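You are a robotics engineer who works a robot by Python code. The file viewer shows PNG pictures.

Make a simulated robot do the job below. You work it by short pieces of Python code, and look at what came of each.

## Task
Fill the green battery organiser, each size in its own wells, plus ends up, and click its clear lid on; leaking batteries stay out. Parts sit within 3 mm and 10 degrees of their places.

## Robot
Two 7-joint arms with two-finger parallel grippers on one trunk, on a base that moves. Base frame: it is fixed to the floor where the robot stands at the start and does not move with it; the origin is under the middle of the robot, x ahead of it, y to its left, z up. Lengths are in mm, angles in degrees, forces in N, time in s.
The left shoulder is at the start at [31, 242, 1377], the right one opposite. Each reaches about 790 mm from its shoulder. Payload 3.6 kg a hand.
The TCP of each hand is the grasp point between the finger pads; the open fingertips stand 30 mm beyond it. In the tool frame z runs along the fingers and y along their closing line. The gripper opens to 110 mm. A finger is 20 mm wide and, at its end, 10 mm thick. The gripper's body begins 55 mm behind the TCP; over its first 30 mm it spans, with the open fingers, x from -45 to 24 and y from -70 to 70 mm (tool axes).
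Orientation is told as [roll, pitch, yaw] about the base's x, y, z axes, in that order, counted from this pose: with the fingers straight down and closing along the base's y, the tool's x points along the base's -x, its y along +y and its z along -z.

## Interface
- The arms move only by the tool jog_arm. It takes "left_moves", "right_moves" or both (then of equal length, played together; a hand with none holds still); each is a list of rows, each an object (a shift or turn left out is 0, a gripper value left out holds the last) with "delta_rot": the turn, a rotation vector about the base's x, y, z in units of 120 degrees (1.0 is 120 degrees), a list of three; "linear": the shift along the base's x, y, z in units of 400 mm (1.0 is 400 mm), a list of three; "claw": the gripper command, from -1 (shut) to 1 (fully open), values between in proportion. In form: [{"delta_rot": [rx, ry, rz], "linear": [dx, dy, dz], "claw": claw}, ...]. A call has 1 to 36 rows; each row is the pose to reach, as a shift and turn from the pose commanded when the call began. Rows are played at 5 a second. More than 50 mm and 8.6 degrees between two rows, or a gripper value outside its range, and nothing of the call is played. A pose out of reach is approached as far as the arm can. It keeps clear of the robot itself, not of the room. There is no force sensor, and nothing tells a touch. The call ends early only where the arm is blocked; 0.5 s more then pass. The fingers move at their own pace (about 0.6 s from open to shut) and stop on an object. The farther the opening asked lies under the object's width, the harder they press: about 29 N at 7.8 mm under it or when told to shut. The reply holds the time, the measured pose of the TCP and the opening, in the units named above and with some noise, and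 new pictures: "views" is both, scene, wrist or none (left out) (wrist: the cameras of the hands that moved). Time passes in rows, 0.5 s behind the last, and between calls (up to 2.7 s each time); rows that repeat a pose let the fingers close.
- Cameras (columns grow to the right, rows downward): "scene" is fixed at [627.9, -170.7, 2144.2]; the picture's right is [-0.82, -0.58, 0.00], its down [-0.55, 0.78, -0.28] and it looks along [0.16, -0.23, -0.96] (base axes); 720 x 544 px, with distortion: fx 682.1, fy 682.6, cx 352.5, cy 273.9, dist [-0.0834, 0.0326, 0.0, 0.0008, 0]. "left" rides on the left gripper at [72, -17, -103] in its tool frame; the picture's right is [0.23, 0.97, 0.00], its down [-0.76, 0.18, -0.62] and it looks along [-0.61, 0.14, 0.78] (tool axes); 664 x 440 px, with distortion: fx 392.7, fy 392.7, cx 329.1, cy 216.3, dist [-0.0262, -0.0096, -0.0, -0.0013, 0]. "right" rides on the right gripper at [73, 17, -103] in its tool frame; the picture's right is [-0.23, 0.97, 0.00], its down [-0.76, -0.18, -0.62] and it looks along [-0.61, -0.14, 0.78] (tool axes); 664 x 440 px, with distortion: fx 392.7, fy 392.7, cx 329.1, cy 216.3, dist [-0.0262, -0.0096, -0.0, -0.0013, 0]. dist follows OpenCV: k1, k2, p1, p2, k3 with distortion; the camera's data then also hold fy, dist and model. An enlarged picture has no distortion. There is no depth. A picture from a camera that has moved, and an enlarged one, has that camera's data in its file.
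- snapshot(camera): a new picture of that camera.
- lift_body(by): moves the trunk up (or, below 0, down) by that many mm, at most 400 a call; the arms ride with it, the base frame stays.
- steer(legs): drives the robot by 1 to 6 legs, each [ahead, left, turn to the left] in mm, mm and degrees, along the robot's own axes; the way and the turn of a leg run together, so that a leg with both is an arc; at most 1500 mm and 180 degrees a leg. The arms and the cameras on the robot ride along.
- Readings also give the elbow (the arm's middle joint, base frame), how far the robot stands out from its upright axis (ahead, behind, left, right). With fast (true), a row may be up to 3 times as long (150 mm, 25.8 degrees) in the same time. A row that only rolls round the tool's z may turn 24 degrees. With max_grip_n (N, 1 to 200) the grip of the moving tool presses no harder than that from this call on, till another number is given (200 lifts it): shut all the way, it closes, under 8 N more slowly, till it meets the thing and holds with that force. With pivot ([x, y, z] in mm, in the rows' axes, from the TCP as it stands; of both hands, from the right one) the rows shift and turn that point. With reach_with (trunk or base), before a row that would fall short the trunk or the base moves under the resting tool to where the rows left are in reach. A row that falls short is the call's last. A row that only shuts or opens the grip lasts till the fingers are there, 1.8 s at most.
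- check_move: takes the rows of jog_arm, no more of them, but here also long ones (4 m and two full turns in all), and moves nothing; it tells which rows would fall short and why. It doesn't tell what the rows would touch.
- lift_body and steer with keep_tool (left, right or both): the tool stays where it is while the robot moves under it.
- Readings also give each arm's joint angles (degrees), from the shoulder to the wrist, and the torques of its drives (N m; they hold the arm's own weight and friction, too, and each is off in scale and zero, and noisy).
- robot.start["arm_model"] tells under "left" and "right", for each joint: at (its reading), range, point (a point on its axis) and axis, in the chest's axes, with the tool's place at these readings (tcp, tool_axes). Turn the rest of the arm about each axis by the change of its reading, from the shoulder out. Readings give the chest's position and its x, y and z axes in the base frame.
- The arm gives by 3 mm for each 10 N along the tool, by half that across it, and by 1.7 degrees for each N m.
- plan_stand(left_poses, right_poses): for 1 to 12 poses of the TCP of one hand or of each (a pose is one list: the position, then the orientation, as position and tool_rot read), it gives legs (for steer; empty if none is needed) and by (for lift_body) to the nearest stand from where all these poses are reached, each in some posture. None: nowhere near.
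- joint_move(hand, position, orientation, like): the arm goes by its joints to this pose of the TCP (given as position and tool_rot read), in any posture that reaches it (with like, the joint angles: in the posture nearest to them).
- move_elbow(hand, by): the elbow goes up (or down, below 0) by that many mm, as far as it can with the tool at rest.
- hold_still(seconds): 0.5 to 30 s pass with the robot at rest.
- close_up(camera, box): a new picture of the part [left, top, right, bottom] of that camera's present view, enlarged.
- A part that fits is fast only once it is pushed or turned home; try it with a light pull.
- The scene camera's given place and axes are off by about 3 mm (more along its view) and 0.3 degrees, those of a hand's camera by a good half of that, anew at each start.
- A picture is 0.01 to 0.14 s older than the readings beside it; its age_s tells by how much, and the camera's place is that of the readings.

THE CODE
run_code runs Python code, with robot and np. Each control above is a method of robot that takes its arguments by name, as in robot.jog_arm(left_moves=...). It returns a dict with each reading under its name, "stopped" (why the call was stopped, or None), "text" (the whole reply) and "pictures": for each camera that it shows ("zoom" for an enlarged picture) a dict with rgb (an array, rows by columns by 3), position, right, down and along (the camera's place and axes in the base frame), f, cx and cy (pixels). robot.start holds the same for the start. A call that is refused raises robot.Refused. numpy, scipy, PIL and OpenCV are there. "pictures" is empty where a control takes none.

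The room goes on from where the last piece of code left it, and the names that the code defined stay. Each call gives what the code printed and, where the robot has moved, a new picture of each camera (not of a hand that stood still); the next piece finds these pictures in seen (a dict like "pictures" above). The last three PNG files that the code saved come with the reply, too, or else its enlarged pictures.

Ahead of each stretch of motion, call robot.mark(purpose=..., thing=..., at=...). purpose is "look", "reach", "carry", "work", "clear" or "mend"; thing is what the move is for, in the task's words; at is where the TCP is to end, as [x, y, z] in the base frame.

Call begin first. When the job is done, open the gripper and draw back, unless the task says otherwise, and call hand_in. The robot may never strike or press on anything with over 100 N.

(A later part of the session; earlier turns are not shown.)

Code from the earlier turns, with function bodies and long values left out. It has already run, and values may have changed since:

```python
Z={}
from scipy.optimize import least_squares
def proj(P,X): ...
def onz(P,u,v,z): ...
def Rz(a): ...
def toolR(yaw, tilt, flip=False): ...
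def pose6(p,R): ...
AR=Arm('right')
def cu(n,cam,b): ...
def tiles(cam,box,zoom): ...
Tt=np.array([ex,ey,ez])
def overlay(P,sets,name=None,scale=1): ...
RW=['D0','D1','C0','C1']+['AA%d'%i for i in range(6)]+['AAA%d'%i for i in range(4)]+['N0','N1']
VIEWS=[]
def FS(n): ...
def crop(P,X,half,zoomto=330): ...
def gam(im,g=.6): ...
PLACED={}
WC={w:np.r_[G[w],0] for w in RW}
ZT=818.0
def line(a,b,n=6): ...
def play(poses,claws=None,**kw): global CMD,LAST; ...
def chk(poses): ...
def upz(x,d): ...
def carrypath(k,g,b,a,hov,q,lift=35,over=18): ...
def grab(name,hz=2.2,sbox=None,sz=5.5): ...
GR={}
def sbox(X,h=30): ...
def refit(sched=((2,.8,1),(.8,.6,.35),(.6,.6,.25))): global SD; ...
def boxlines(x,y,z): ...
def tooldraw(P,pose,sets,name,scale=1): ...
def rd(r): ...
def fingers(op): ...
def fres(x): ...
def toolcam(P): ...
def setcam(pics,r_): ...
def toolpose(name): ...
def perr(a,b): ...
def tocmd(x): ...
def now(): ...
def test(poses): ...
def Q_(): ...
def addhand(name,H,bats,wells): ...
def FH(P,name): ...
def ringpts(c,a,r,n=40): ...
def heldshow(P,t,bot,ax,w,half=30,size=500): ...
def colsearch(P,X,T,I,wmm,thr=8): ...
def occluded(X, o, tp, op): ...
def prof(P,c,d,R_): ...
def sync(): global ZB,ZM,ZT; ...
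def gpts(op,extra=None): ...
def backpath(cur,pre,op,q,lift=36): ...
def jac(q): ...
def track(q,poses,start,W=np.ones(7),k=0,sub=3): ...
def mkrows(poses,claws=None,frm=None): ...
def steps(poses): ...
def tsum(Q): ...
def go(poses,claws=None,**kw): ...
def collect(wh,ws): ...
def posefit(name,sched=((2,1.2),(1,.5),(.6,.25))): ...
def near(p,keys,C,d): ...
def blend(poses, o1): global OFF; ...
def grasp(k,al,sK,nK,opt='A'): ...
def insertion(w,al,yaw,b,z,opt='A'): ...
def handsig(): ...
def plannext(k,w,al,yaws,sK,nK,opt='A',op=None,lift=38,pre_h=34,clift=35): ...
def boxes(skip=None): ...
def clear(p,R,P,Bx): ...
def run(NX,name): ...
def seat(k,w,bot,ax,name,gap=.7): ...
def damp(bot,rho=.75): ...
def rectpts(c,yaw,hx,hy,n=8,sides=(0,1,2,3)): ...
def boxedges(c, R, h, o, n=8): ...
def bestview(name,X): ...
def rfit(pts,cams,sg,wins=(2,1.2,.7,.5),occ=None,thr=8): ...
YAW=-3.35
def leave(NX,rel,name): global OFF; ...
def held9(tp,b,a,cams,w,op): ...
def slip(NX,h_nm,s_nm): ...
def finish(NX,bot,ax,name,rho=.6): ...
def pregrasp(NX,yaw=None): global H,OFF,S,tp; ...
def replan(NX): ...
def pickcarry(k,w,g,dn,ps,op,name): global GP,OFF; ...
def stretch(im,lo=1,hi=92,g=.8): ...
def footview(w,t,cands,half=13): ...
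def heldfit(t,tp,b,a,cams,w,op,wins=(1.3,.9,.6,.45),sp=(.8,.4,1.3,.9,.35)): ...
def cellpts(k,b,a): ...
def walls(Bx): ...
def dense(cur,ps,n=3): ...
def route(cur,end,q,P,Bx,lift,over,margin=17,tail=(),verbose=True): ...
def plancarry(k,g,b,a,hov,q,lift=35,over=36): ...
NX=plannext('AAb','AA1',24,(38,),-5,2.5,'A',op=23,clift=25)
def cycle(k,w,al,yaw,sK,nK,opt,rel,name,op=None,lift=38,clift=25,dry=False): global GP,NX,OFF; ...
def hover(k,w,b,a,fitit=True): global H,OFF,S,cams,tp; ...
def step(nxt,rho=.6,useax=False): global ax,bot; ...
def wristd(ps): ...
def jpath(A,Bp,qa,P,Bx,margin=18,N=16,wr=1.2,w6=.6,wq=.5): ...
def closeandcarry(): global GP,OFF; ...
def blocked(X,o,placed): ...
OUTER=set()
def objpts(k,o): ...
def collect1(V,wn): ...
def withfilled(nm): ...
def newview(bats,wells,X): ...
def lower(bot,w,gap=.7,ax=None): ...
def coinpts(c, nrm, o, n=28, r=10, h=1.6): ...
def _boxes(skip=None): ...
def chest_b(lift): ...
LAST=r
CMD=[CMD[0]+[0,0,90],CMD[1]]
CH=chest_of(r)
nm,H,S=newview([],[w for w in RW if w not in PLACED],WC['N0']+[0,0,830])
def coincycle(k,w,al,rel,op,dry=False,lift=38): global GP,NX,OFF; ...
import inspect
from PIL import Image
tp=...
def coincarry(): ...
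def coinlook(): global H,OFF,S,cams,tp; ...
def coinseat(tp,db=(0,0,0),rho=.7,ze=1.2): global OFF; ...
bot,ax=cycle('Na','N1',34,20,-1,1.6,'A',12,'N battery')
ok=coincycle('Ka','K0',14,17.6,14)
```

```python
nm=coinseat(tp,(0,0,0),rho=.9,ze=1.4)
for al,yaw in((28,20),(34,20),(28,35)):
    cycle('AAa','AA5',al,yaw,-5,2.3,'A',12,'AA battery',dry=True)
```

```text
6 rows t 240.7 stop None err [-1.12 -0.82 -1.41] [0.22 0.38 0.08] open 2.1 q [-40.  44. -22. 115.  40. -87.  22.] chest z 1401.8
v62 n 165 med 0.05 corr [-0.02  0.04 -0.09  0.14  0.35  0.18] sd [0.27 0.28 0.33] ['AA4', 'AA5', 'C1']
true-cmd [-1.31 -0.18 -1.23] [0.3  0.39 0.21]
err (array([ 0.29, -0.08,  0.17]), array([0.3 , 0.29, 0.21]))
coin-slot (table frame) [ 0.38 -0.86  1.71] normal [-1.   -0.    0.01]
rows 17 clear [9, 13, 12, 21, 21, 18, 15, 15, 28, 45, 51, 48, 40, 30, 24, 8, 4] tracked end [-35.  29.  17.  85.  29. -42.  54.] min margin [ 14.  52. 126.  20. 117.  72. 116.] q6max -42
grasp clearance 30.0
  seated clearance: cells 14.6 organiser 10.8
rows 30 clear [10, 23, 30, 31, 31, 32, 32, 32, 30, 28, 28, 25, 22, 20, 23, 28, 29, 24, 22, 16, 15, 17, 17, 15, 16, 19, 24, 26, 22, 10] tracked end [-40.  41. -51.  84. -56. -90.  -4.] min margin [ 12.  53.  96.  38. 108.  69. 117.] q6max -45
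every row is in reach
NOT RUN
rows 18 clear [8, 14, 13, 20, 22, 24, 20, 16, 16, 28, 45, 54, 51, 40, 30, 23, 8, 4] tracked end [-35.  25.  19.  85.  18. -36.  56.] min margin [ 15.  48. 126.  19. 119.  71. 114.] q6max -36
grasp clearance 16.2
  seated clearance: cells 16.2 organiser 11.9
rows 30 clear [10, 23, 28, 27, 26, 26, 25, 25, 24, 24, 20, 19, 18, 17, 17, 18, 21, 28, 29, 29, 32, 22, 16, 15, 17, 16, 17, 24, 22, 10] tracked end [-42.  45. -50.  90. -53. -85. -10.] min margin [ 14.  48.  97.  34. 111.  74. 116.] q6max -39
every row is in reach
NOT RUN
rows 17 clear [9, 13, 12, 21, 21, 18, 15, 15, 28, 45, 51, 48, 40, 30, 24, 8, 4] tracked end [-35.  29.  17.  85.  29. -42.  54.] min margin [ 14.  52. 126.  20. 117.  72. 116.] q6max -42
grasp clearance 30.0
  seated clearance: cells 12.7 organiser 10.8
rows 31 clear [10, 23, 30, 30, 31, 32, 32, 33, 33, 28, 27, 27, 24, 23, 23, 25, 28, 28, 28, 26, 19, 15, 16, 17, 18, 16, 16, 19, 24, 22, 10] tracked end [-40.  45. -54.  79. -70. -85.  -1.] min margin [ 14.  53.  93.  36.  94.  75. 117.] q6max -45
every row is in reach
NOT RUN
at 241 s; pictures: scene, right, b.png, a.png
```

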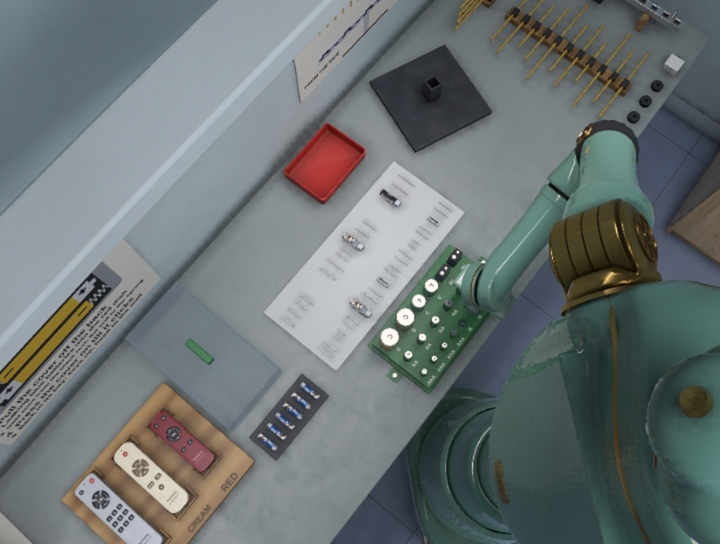

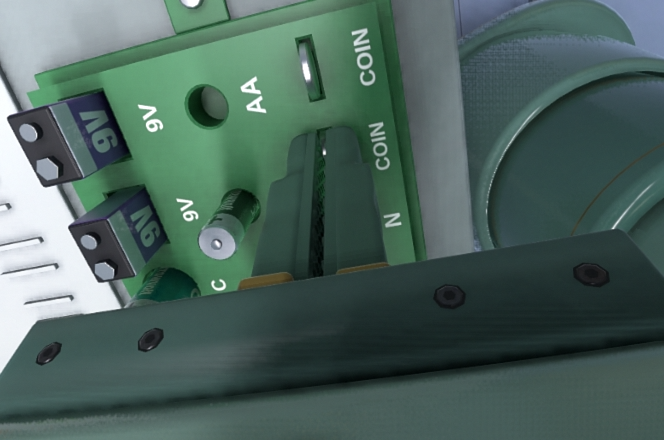

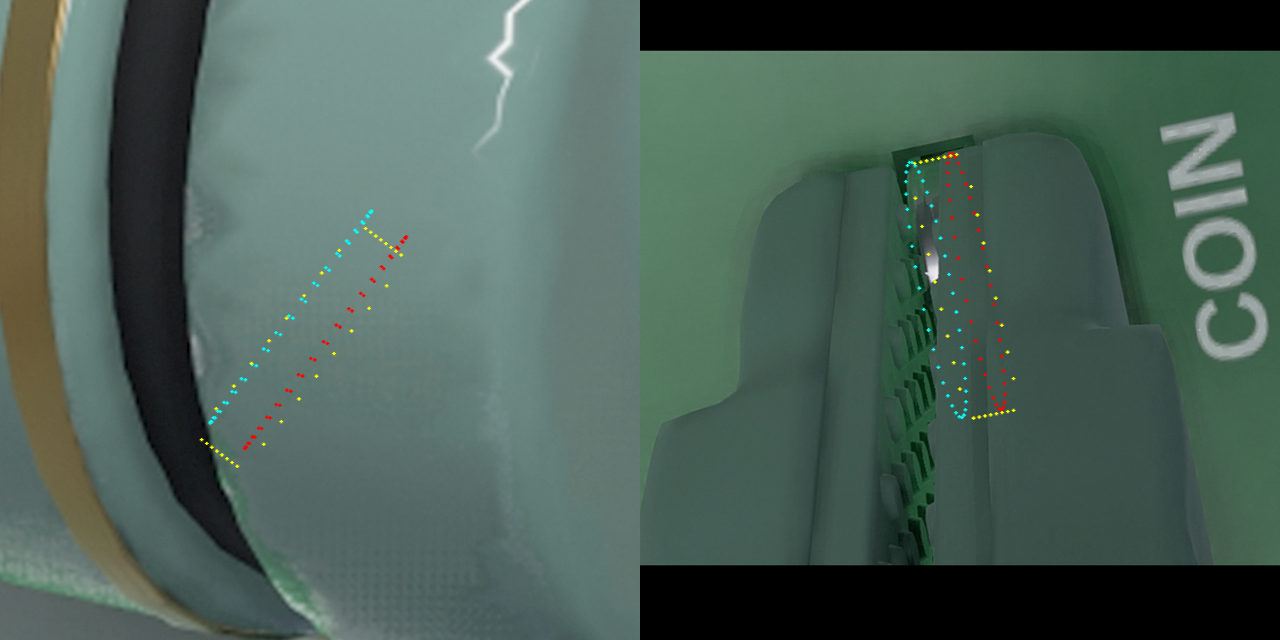

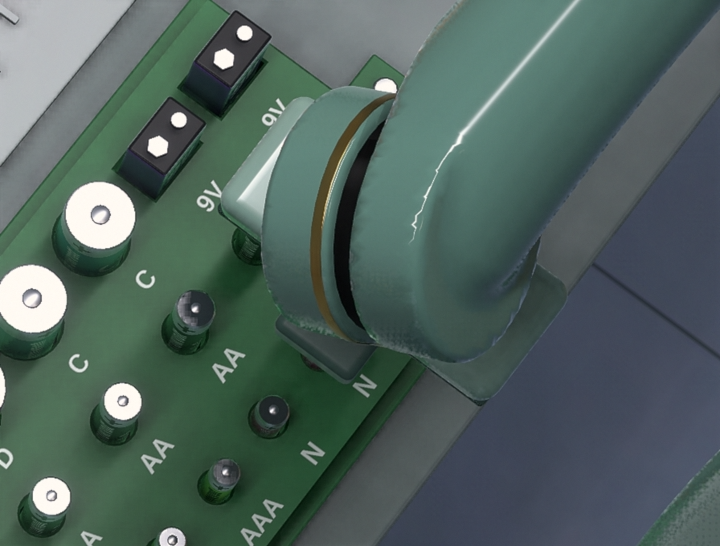

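```python
bot,ax=cycle('AAa','AA5',30,15,-5,2.3,'A',12,'AA battery')
```

```text
rows 17 clear [9, 13, 13, 21, 21, 20, 18, 17, 26, 43, 54, 51, 41, 30, 24, 8, 4] tracked end [-35.  28.  17.  85.  25. -40.  54.] min margin [ 15.  51. 126.  20. 118.  71. 115.] q6max -40
grasp clearance 25.1
  seated clearance: cells 15.4 organiser 11.2
rows 29 clear [10, 23, 30, 30, 31, 32, 33, 34, 33, 30, 30, 30, 28, 28, 29, 29, 28, 29, 27, 19, 16, 16, 17, 17, 16, 17, 24, 22, 10] tracked end [-40.  41. -51.  87. -50. -91.  -6.] min margin [ 15.  51.  96.  33. 114.  68. 116.] q6max -43
every row is in reach
20 rows t 245.2 stop None err [-0.32  0.79 -1.14] [-0.1  -0.09  0.2 ] open 23.2 q [-35.  28.  18.  86.  26. -41.  53.] chest z 1401.8
v63 n 60 med 0.1 corr [-0.03 -0.03 -0.01 -0.42  0.49  0.03] sd [0.27 0.27 0.57] ['AAa']
true-cmd [-0.27 -0.26 -0.45] [-0.07 -0.09  0.18]
fingertip error [ 0.95 -0.23  0.98]
1 rows t 245.8 stop None err [-0.62  0.59 -1.14] [-0.1  -0.09  0.2 ] open 13.2 q [-35.  27.  18.  86.  26. -41.  53.] chest z 1401.8
30 rows t 252.3 stop None err [ 0.79 -1.36  0.12] [-0.05  0.09 -0.14] open 13.2 q [-44.  43. -48.  94. -50. -92.  -8.] chest z 1403.6
nothing seen
true-cmd [ 0.2  -1.24 -0.15] [-0.07  0.15 -0.18]
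in-hand x [ 0.48 -0.54 -2.04  0.34 -0.22 -0.11 -0.  ] foot-well [ 2.39 -0.75  6.13] lean deg [-0.33  0.22]
in-hand x [ 0.11  0.13  0.02 -0.31 -0.36 -0.02 -0.05 -0.15 -0.07] foot-well [ 2.49 -1.51  8.19] lean deg [0.28 0.48]
at 252 s; pictures: scene, right, grasp.png, a.png, fit.png
```

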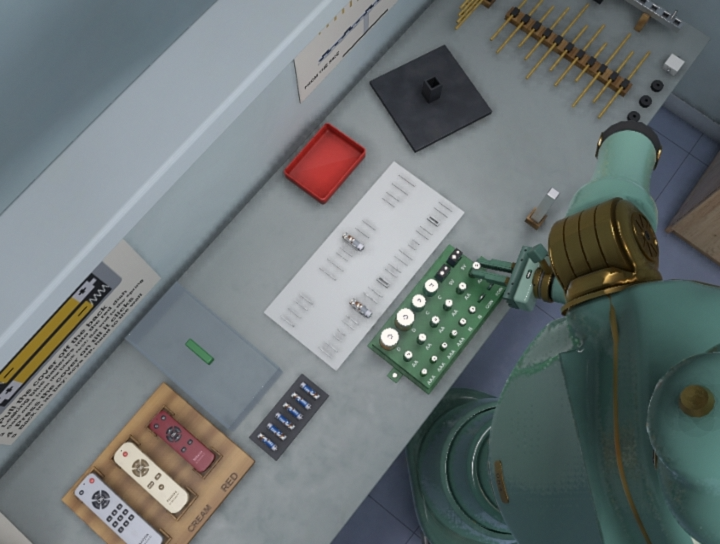

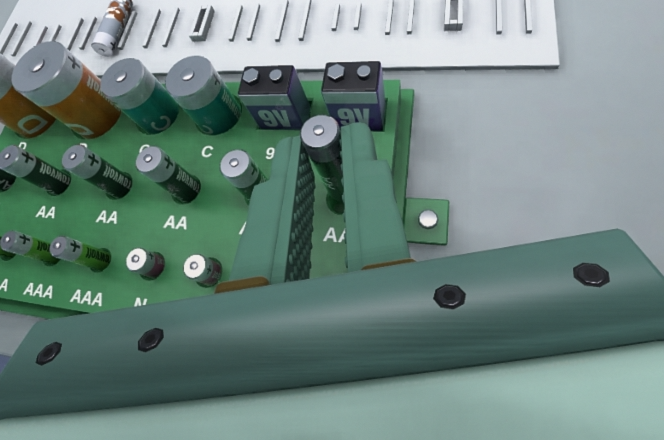

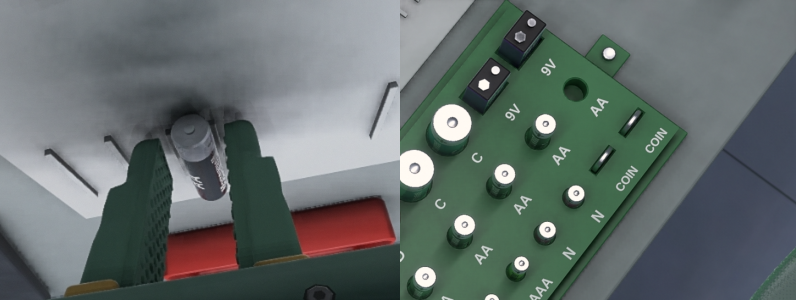

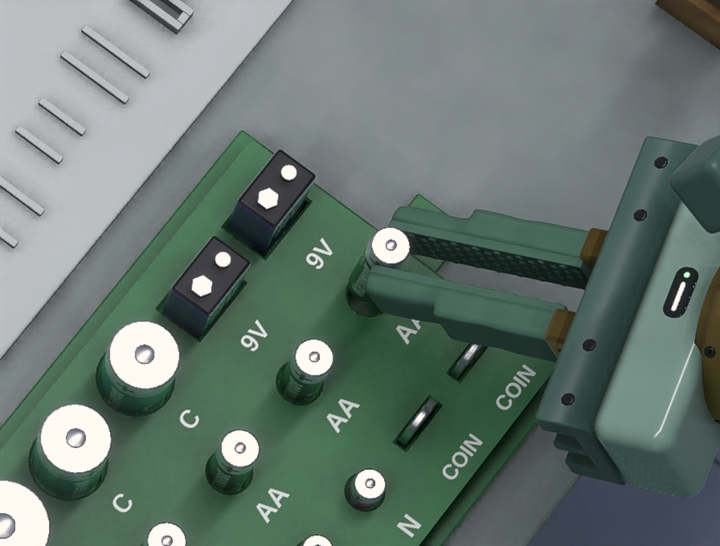

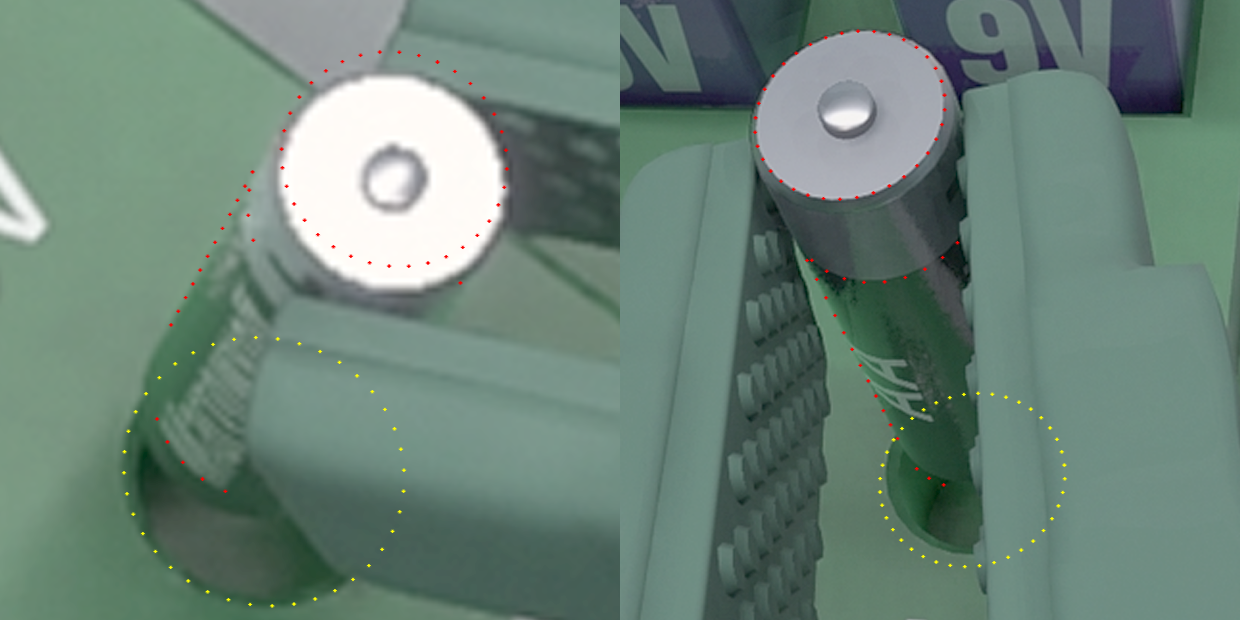

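```python
def withfilled(nm):
    OUTER.clear();OUTER.update(w for w in PLACED if w in RW)
    for V in VIEWS:
        if V['name']==nm:
            V['placed']=dict(PLACED);V['wells']=sorted(set(V['wells'])|OUTER)
withfilled('v64');nm='v64'
tp=posefit(nm);OFF=list(perr(tp,CMD))
cams=[FS(S[0]),FH(Z['t'],nm)]
for c in([cams[0]],cams): bot,ax=heldfit('AA',tp,NX['b'],NX['a'],c,'AA5',LAST['right_opening'])
```

```text
v64 n 492 med 0.05 corr [-0.11 -0.09 -0.02 -0.33  0.9   0.47] sd [0.18 0.25 0.24] ['AA0', 'AA1', 'AA2', 'AA3', 'AAA1', 'AAA2', 'AAA3', 'C0', 'C1', 'D0', 'D1', 'N0', 'N1']
true-cmd [-0.75 -0.64 -0.88] [-0.    0.26 -0.11]
in-hand x [-0.38 -0.08 -0.41  0.44 -0.15 -0.11 -0.01] foot-well [ 2.34 -0.28  6.99] lean deg [-0.31  0.06]
in-hand x [-0.4   0.02 -0.51  0.41 -0.27 -0.11 -0.01 -0.15 -0.04] foot-well [ 2.37 -0.45  6.89] lean deg [-0.3   0.18]
at 252 s; pictures: fit.png
```

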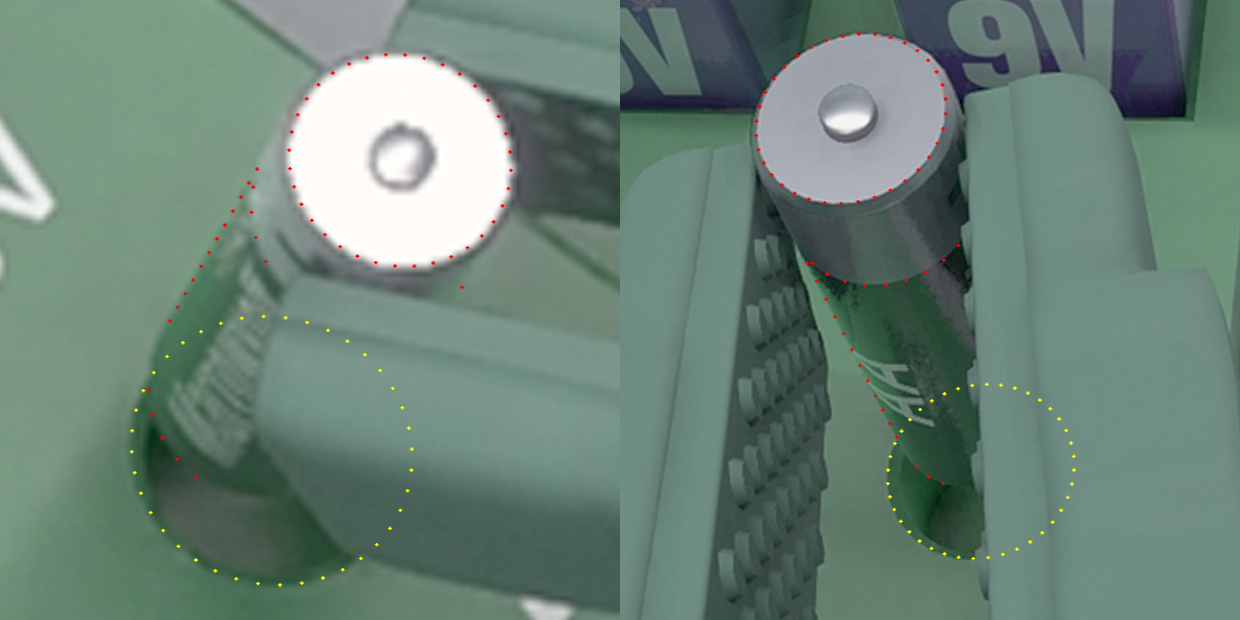

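```python
ok=finish(NX,bot,None,NX['name'],.6);print(ok)
```

```text
foot ends 0.7 above the floor
6 rows t 253.7 stop None err [-0.28 -0.9  -0.9 ] [ 0.    0.1  -0.15] open 13.2 q [-42.  40. -49.  88. -52. -90.  -6.] chest z 1403.6
v65 n 529 med 0.05 corr [-0.02 -0.08 -0.   -0.24 -0.29 -0.25] sd [0.17 0.21 0.23] ['AA1', 'AA2', 'AA3', 'AA4', 'AA5', 'AAA2', 'AAA3', 'C0', 'C1', 'D0', 'D1', 'N0', 'N1']
true-cmd [-0.75 -0.3  -1.06] [ 0.02  0.16 -0.14]
seat error [ 0.01  0.34 -0.18]
slip px 0 0 ncc 0.92
True
at 254 s; pictures: scene, right, a.png, seat.png
```

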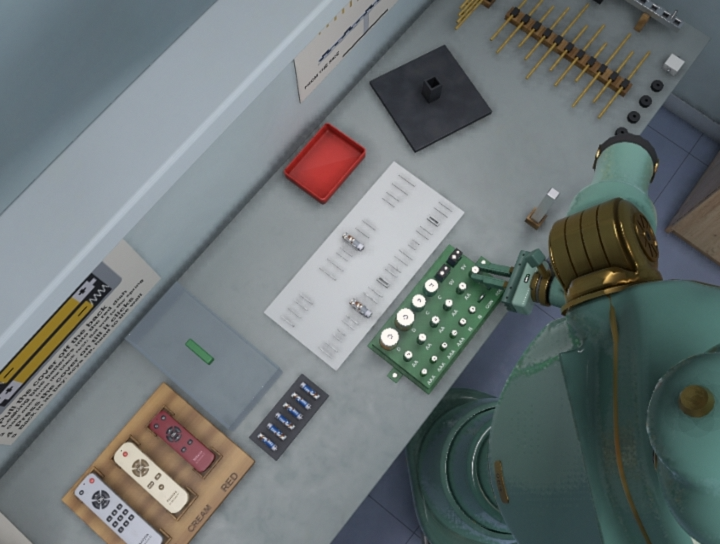

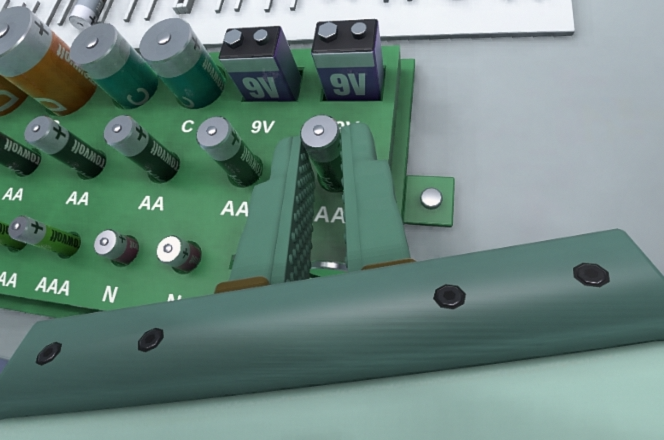

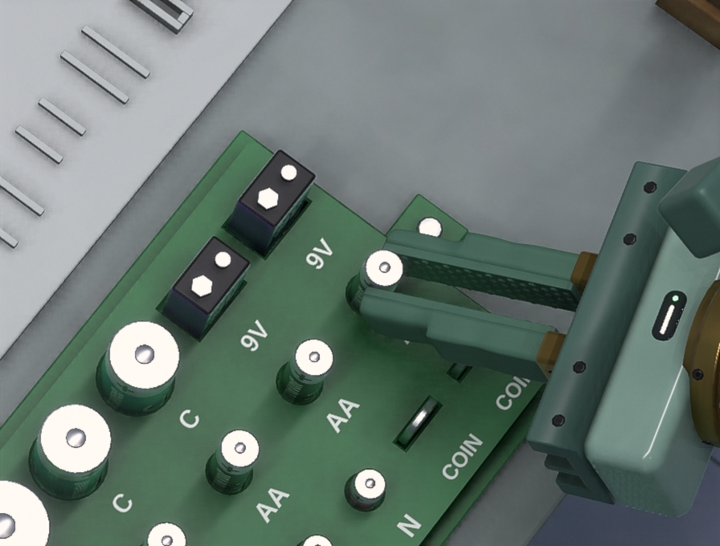

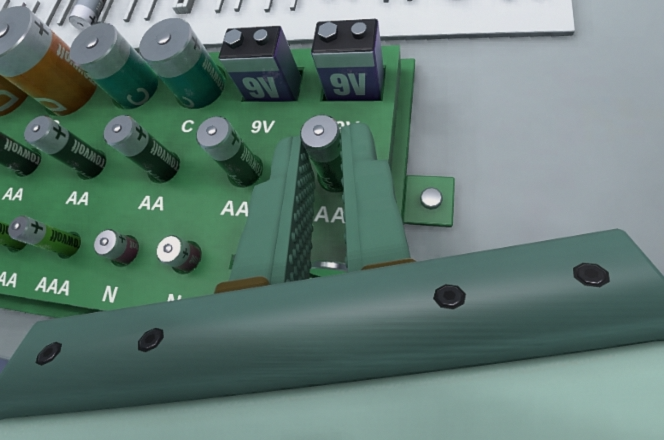

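```python
P=cu('lidA','scene',[115,275,305,440]);print(P['rgb'].shape,P['f'])
Image.fromarray(stretch(P['rgb'],1,99,1) if True else P['rgb']).save('a.png')
P=cu('lidH','scene',[170,328,232,375]);Image.fromarray(P['rgb']).save('b.png')
ims=[]
for n in ['v22','v23','v24','v25','v50']:
    ims.append(GR[n]['full']['rgb']);print(n,rd(GR[n]['r'])[0])
Image.fromarray(np.vstack([np.hstack(ims[:3]),np.hstack(ims[3:]+[ims[0]*0])])).save('c.png')
```

```text
(546, 720, 3) 2227.0
v22 [ 781.1 -332.7  867.8]
v23 [ 779.9 -331.7  834.5]
v24 [ 672.5 -432.8  882.8]
v25 [ 671.3 -433.3  863.5]
v50 [ 834.5 -372.3  834.1]
at 254 s; pictures: a.png, b.png, c.png
```

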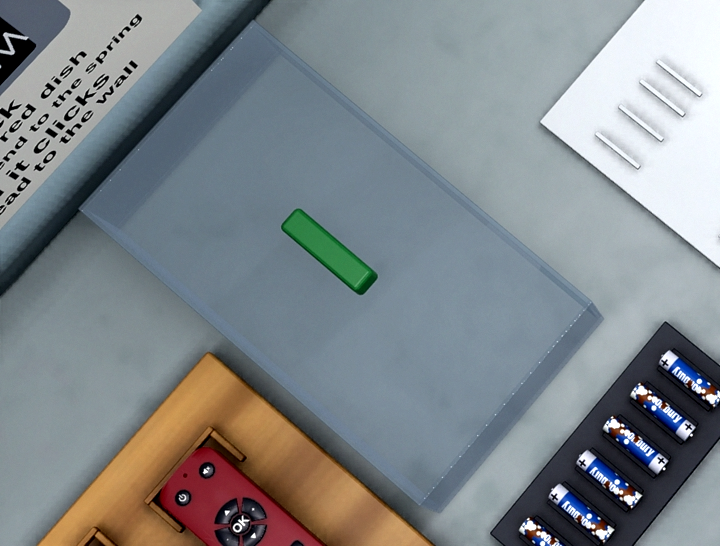

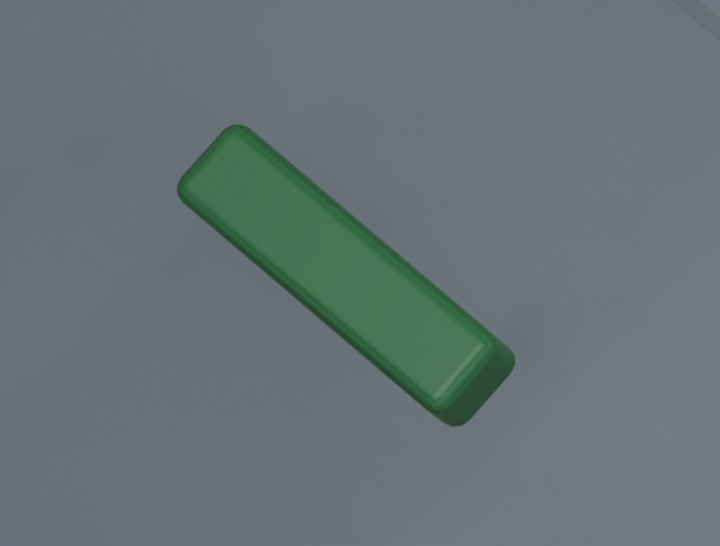

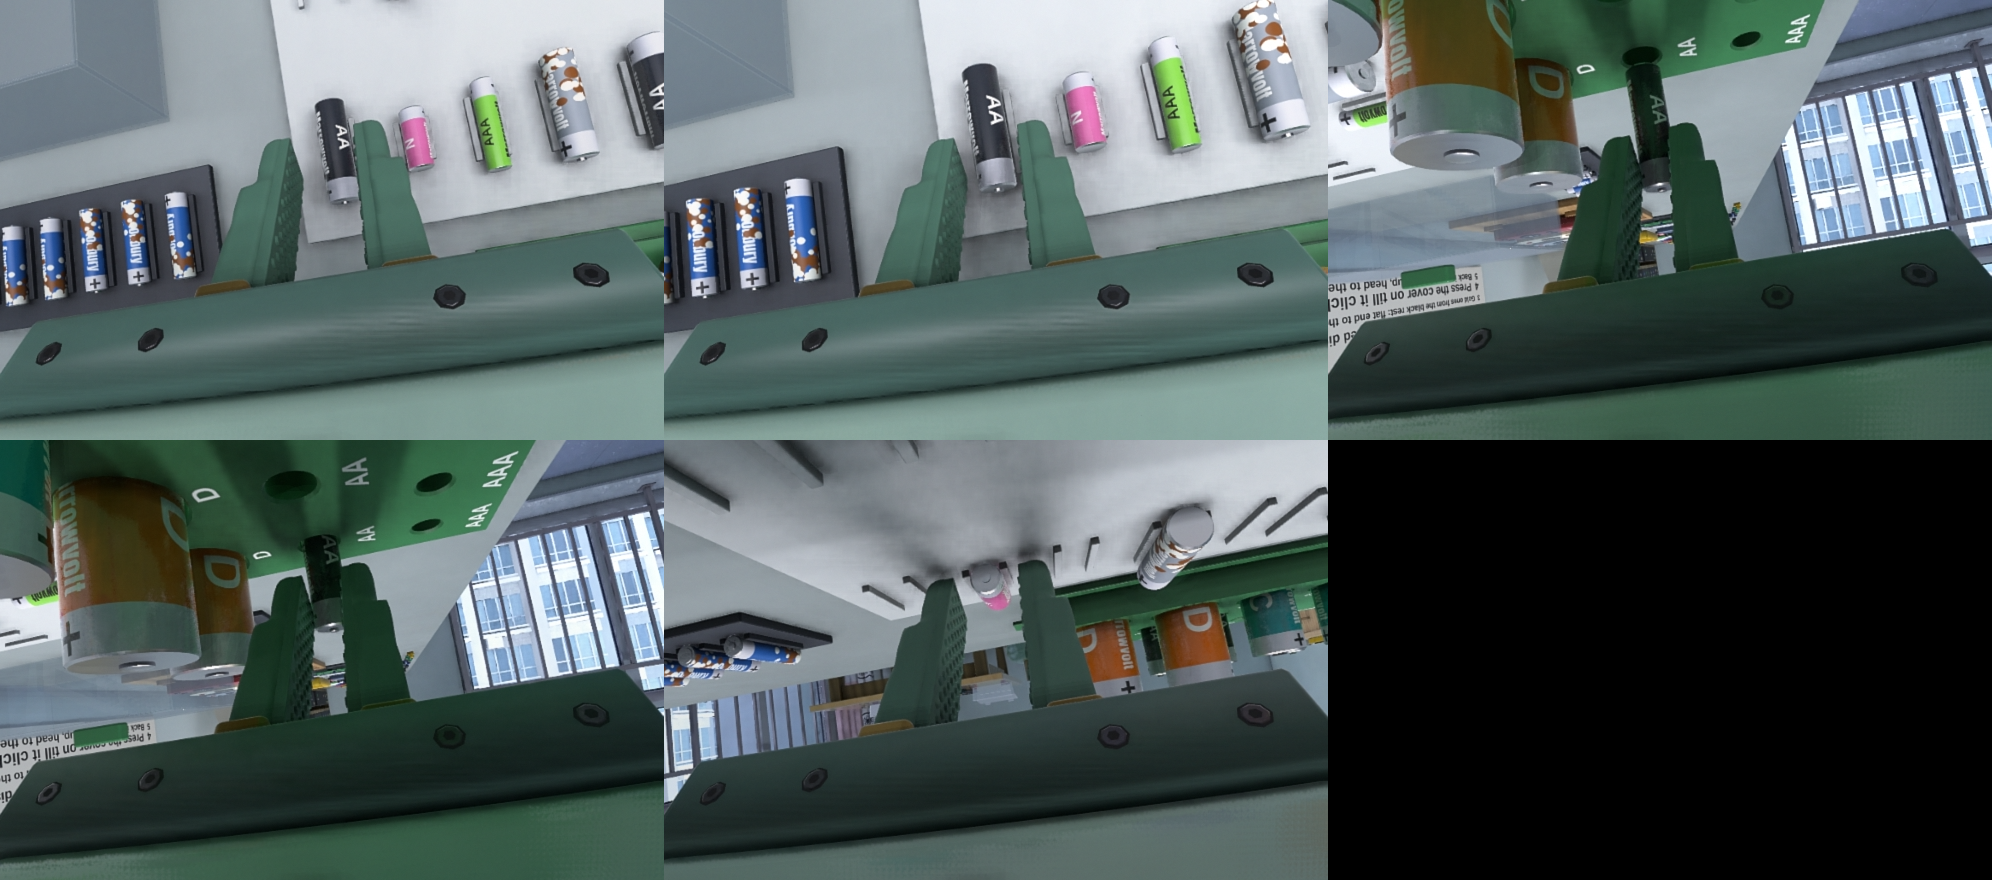

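```python
Pf=robot.snapshot(camera='scene')['pictures']['scene']
A=FS('lidA')
cs={'fr':(255,22),'fl':(80,210),'nr':(597,308),'nl':(432,505)}
ims=[]
for n,(u,v) in cs.items():
    X=onz(A,u,v,860);P=cu('lid'+n,'scene',sbox(X,14));ims.append(stretch(P['rgb'],2,98,1));print(n,X,Tt@X,P['f'])
Image.fromarray(np.vstack([np.hstack(ims[:2]),np.hstack(ims[2:])])).save('a.png')
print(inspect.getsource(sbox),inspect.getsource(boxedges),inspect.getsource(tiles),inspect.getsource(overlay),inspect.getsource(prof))
```

```text
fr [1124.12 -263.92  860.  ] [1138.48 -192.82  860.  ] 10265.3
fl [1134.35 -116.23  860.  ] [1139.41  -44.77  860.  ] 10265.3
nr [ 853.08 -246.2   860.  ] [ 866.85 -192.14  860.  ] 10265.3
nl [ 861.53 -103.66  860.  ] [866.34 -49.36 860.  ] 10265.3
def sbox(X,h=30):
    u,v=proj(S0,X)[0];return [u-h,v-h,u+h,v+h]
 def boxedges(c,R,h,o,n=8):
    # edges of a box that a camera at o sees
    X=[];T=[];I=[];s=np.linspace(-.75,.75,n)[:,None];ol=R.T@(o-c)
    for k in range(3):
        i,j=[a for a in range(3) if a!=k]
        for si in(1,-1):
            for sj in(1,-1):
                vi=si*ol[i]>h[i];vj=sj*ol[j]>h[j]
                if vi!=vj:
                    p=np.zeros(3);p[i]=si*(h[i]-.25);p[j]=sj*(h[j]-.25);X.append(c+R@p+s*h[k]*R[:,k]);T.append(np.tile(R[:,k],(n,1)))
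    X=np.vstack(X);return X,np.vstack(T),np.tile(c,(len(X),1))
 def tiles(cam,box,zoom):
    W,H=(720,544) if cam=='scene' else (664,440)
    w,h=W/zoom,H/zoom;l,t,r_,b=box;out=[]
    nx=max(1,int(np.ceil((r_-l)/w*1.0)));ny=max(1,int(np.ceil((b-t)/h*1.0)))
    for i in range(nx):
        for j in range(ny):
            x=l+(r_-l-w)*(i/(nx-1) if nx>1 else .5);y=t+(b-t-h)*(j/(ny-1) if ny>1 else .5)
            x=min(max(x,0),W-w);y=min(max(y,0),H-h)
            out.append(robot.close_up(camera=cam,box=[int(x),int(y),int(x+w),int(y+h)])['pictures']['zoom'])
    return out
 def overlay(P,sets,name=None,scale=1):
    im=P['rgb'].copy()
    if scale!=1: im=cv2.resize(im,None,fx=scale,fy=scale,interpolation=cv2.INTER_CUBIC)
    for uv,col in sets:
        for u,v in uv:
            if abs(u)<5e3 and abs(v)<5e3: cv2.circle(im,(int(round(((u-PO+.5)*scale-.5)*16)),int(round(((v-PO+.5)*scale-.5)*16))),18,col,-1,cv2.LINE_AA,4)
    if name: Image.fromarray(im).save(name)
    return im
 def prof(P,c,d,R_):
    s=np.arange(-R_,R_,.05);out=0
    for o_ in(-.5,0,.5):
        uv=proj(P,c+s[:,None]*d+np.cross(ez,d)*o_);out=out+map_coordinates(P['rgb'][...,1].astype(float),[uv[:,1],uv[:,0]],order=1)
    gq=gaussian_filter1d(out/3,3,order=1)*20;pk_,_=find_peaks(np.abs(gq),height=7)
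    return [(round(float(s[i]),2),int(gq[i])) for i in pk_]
at 254 s; pictures: a.png
```

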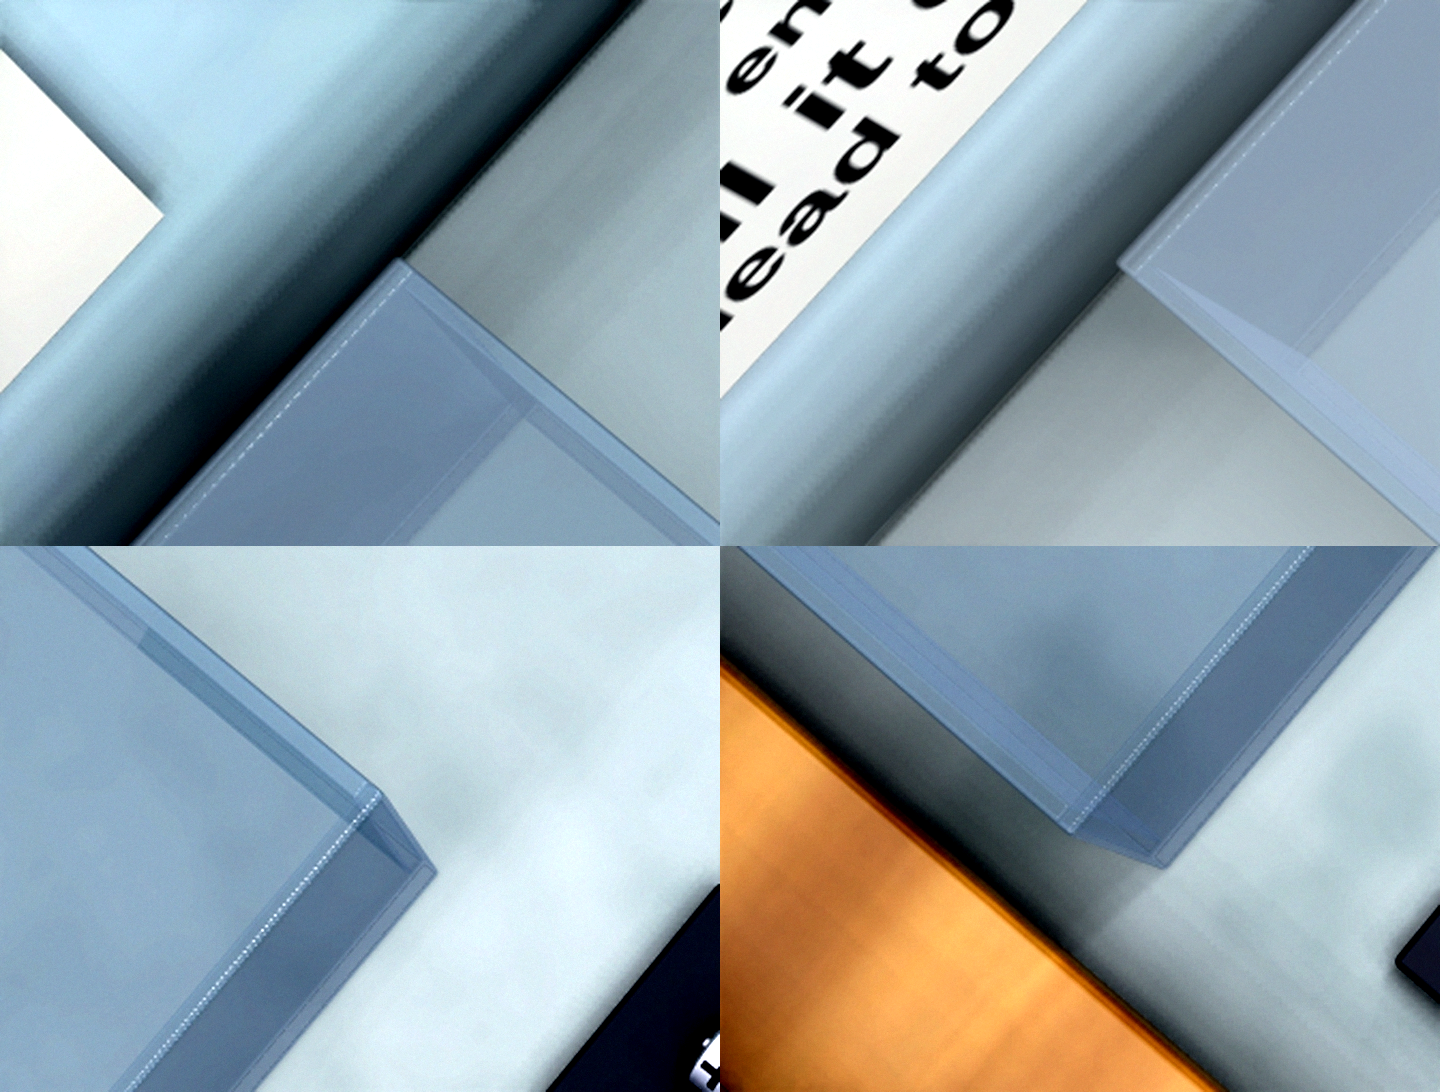

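```python
obs=[('lidfr',(401,257),(1,-1,1)),('lidfl',(397,265),(1,1,1)),('lidnr',(382,247),(-1,-1,1)),('lidnr',(438,326),(-1,-1,0)),('lidnl',(351,287),(-1,1,1)),('lidnl',(446,322),(-1,1,0))]
ZTAB=803.
def lp(x,s): return np.array([x[0],x[1],ZTAB])+Rz(x[2])@[s[0]*x[3]/2,s[1]*x[4]/2,s[2]*x[5]]
f=lambda x:np.concatenate([proj(FS(n),lp(x,s))[0]-uv for n,uv,s in obs])
s=least_squares(f,[985,-182,-3.6,265,145,70]);LID=s.x.copy();print(LID,f(LID).round(1),Tt@lp(LID,(0,0,0)))
P=FS('lidH');zt=ZTAB+LID[5]
for h in(16,20,24):
    Xs=[onz(P,*uv,zt+h) for uv in((236,120),(174,188),(500,346),(439,414))];print(h,[ (Rz(-LID[2])@(X-lp(LID,(0,0,1)))).round(1) for X in Xs])
print([(Rz(-LID[2])@(onz(P,*uv,zt)-lp(LID,(0,0,1)))).round(1) for uv in((519,361),(457,430))])
# table/wall line
for n,uv in(('lidfr',(520,130)),('lidfl',(250,440))): print(Tt@onz(FS(n),*uv,ZTAB))
ims=[]
for n,(a,b) in {'fr':(767,-607),'fl':(767,-346),'nr':(626,-607),'nl':(626,-346)}.items():
    P=cu('org'+n,'scene',sbox(Tt.T@[a,b,815],14));ims.append(gam(P['rgb'],.7))
Image.fromarray(np.vstack([np.hstack(ims[:2]),np.hstack(ims[2:])])).save('a.png')
```

```text
[ 993.38 -181.73   -3.63  266.64  147.35   67.8 ] [-1.3  0.4  1.4 -0.5  0.7 -0.4  0.1 -0.3 -1.1  0.8  0.1  0.1] [1002.83 -119.    803.  ]
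16 [array([30.1, -7.5, 16. ]), array([30.3,  7.1, 16. ]), array([-28.8,  -7.3,  16. ]), array([-28.6,   7.1,  16. ])]
20 [array([28.8, -7.6, 20. ]), array([29. ,  7.1, 20. ]), array([-29.8,  -7.3,  20. ]), array([-29.7,   7.1,  20. ])]
24 [array([27.6, -7.6, 24. ]), array([27.7,  7. , 24. ]), array([-30.9,  -7.4,  24. ]), array([-30.7,   7. ,  24. ])]
[array([-28.6,  -7.4,   0. ]), array([-28.4,   7.4,   0. ])]
[1162.4  -219.56  803.  ]
[1161.45  -11.67  803.  ]
at 254 s; pictures: a.png
```

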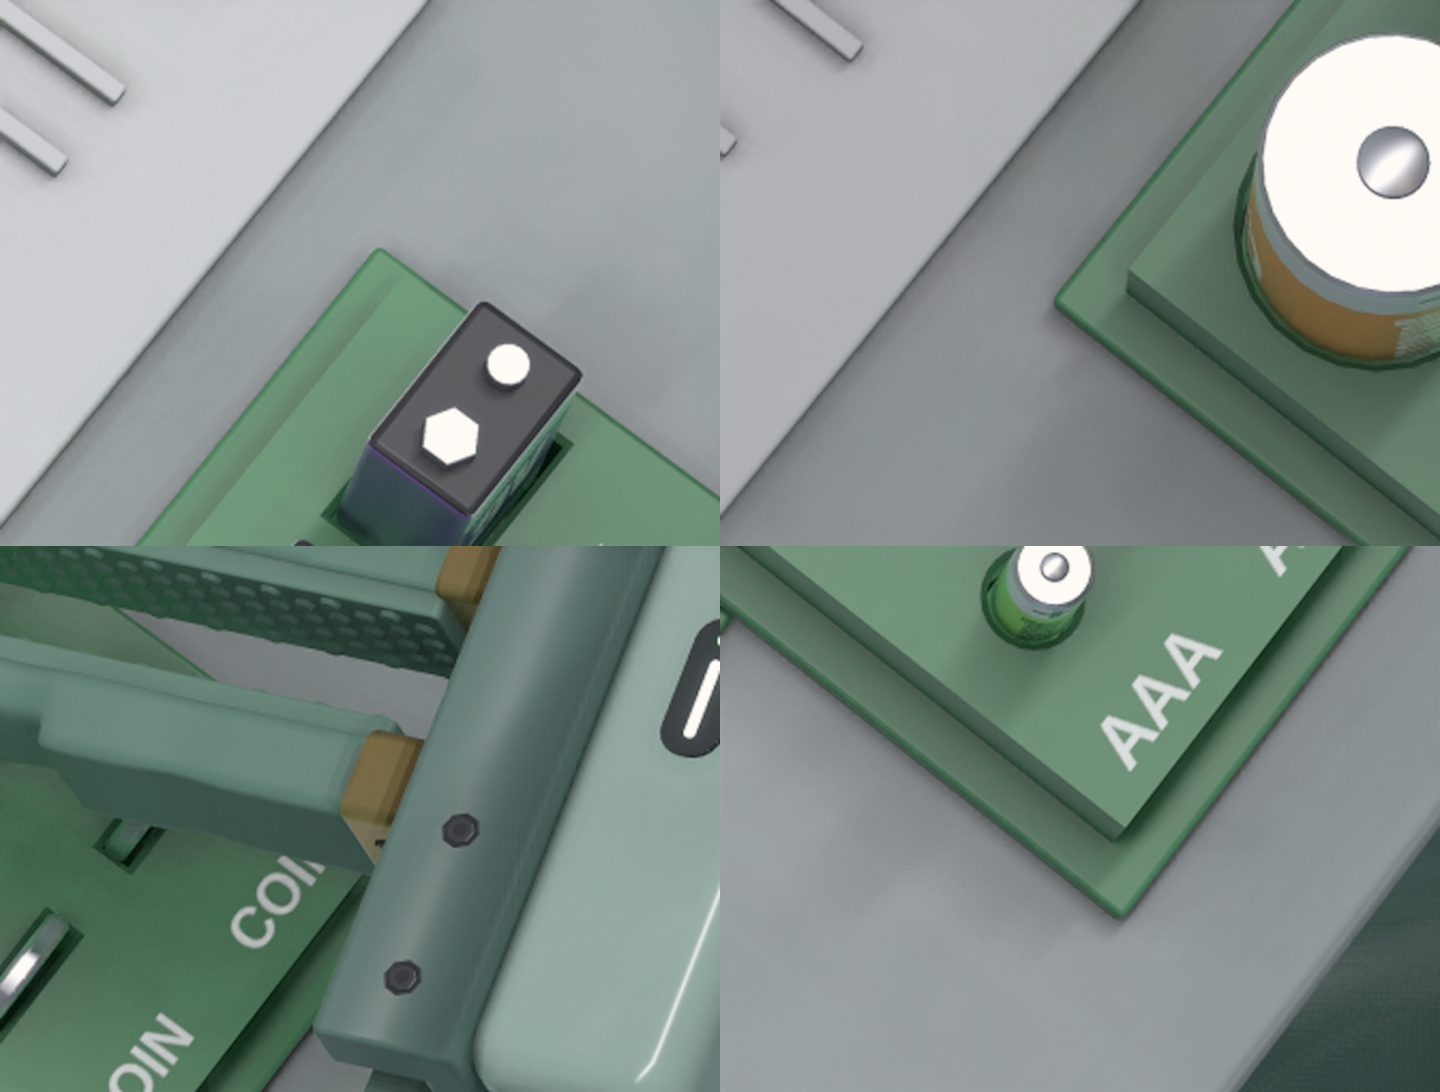

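```python
Ro=Rz(-YAW)
for n,uv,z in(('orgfr',(402,274),ZT),('orgfl',(408,270),ZT),('orgnl',(404,284),ZT)):
    print(n,Ro@onz(FS(n),*uv,z))
for z in(805,807,809,811):
    print(z,[ (Ro@onz(FS(n),*uv,z)).round(1)[:2] for n,uv in(('orgfl',(408,291)),('orgnl',(395,296)),('orgfr',(379,247)),('orgfl',(334,300)),('orgnl',(401,371)))])
print({w:(Ro@WC[w]).round(1)[:2].tolist() for w in WC})
P=FS(GR['v63']['S'][0]);X=Ro.T@[628,-612,ZT];Q=crop(P,X,20,700);Z['orgnr2']=Q
Q2=crop(FS('orgfr'),onz(FS('orgfr'),402,274,ZT),12,700)
Image.fromarray(np.hstack([stretch(Q['rgb'],1,99,.8),stretch(Q2['rgb'],10,80,1)])).save('a.png')
```

```text
orgfr [ 766.13 -608.27  820.94]
orgfl [ 765.85 -348.49  820.94]
orgnl [ 625.75 -348.32  820.94]
805 [array([ 765.7, -348.9]), array([ 625.6, -348.9]), array([ 772.5, -615.2]), array([ 772.5, -341.8]), array([ 619.2, -341.7])]
807 [array([ 765.5, -348.6]), array([ 625.6, -348.6]), array([ 772.3, -614.4]), array([ 772.3, -341.5]), array([ 619.2, -341.4])]
809 [array([ 765.3, -348.2]), array([ 625.6, -348.3]), array([ 772.1, -613.7]), array([ 772.1, -341.2]), array([ 619.2, -341.1])]
811 [array([ 765.1, -347.9]), array([ 625.6, -348. ]), array([ 771.9, -613. ]), array([ 771.9, -340.9]), array([ 619.3, -340.8])]
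{'D0': [744.1, -373.2], 'D1': [744.2, -421.9], 'C0': [744.0, -466.6], 'C1': [744.0, -507.2], 'AA0': [696.1, -370.3], 'AA1': [696.0, -413.8], 'AA2': [696.0, -457.1], 'AA3': [696.0, -500.5], 'AA4': [696.0, -543.9], 'AA5': [696.1, -587.3], 'AAA0': [653.3, -364.8], 'AAA1': [653.1, -396.9], 'AAA2': [653.0, -429.0], 'AAA3': [653.1, -461.2], 'N0': [653.1, -493.3], 'N1': [653.0, -525.5], '9V0': [744.0, -547.8], '9V1': [744.0, -588.5], 'K0': [653.0, -558.2], 'K1': [652.9, -591.9]}
at 254 s; pictures: a.png
```

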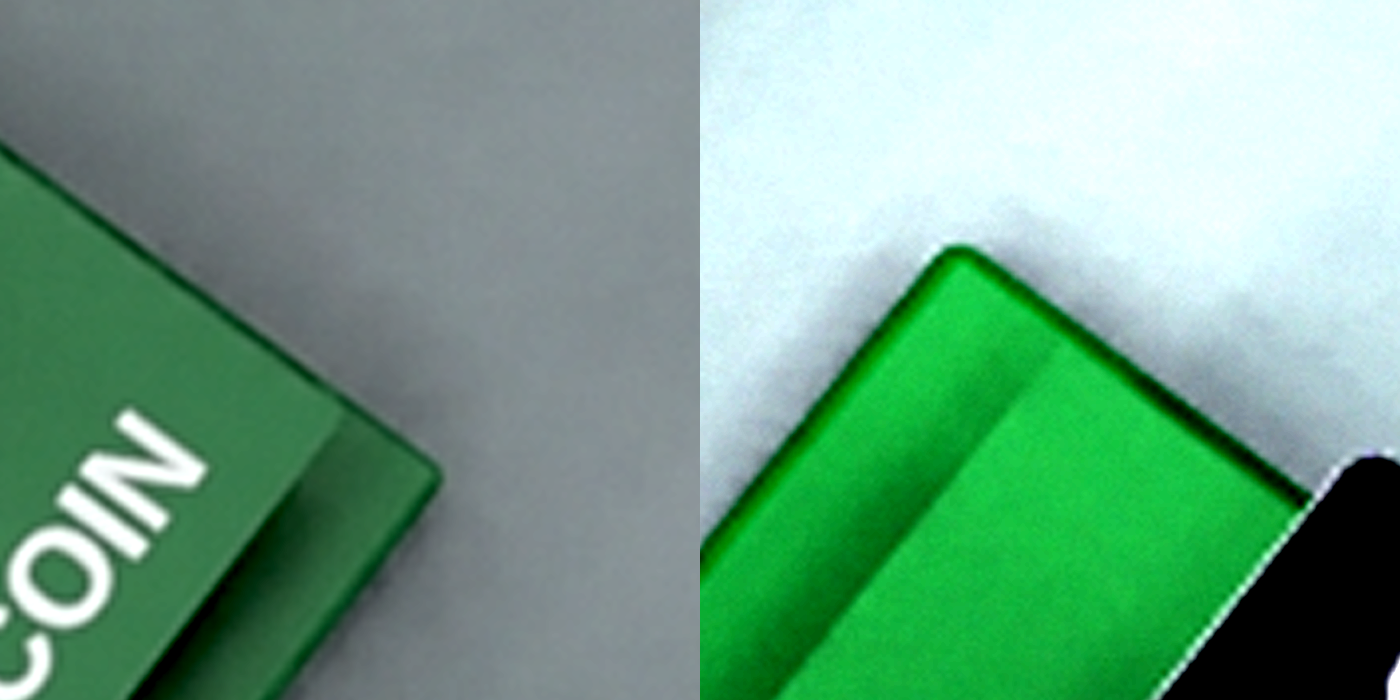

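```python
print(AR.rng,CH,[a for a in dir(AR) if a[0]!='_'])
print({k:v for k,v in LAST.items() if k not in('pictures','text')})
OC_=Rz(YAW)@[695.8,-478.3,0]
gp=(np.array([LID[0],LID[1],902.]),toolR(LID[2],0,True));se=(OC_+[0,0,906.],toolR(YAW-90,0,True));se2=(OC_+[0,0,906.],toolR(YAW+90,0,True))
print(robot.plan_stand(right_poses=[pose6(*gp),pose6(*upz(gp,80)),pose6(*se),pose6(*upz(se,80))])['text'])
print(robot.plan_stand(right_poses=[pose6(*gp),pose6(*upz(gp,80)),pose6(*se2),pose6(*upz(se2,80))])['text'])
```

```text
[[ -66.  170.]
 [ -23.  147.]
 [-147.  147.]
 [   2.  144.]
 [-164.  164.]
 [-164.  164.]
 [-172.  172.]] (array([ 355.2, -377.3, 1403.3]), array([[ 0.71, -0.7 ,  0.02],
       [ 0.7 ,  0.71,  0.02],
       [-0.02, -0.  ,  1.  ]])) ['E', 'S', 'T', 'W', 'at', 'ax', 'd4', 'dec', 'fk', 'ik', 'pt', 'q4', 'rng', 'tcp', 'w4', 'wl']
{'stopped': None, 'clock': 253.7, 'left_position': [380.3, 233.3, 1255.2], 'left_tool_rot': [-0.1, 0.0, 44.4], 'left_opening': 109.9, 'left_joint angles': [87.8, 65.3, -77.7, 90.7, 131.4, -123.1, 67.9], 'left_joint torques': [11.71, 0.41, 3.71, 0.93, 0.1, -0.09, -0.01], 'left_elbow': [123.1, 111.4, 1400.8], 'right_position': [634.2, -632.8, 856.1], 'right_tool_rot': [0.0, 60.0, -168.5], 'right_opening': 13.2, 'right_joint angles': [-41.5, 40.2, -49.1, 87.6, -51.6, -90.2, -6.5], 'right_joint torques': [-8.39, 4.59, -1.95, 1.76, -0.42, -0.75, -0.05], 'right_elbow': [553.7, -776.1, 1206.1], "right joints allow a turn about the tool's z of": [180.0, -240.0], 'trunk travel left (down, up)': [-516.0, 247.0], 'robot x, y, heading': [348.4, -383.7, 44.6], 'stands out': [511.0, 327.0, 579.0, 505.0], 'chest position': [354.4, -378.0, 1403.6], 'chest axes': [[0.7143, 0.6994, -0.0229], [-0.6996, 0.7145, 0.0], [0.0163, 0.016, 0.9997]]}
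legs: [[150.0, 0.0, 0.0], [0.0, 0.0, 15.0]]
by: 0.0
legs: [[150.0, 0.0, 0.0], [0.0, 0.0, 15.0]]
by: 0.0
at 254 s; pictures: scene
```

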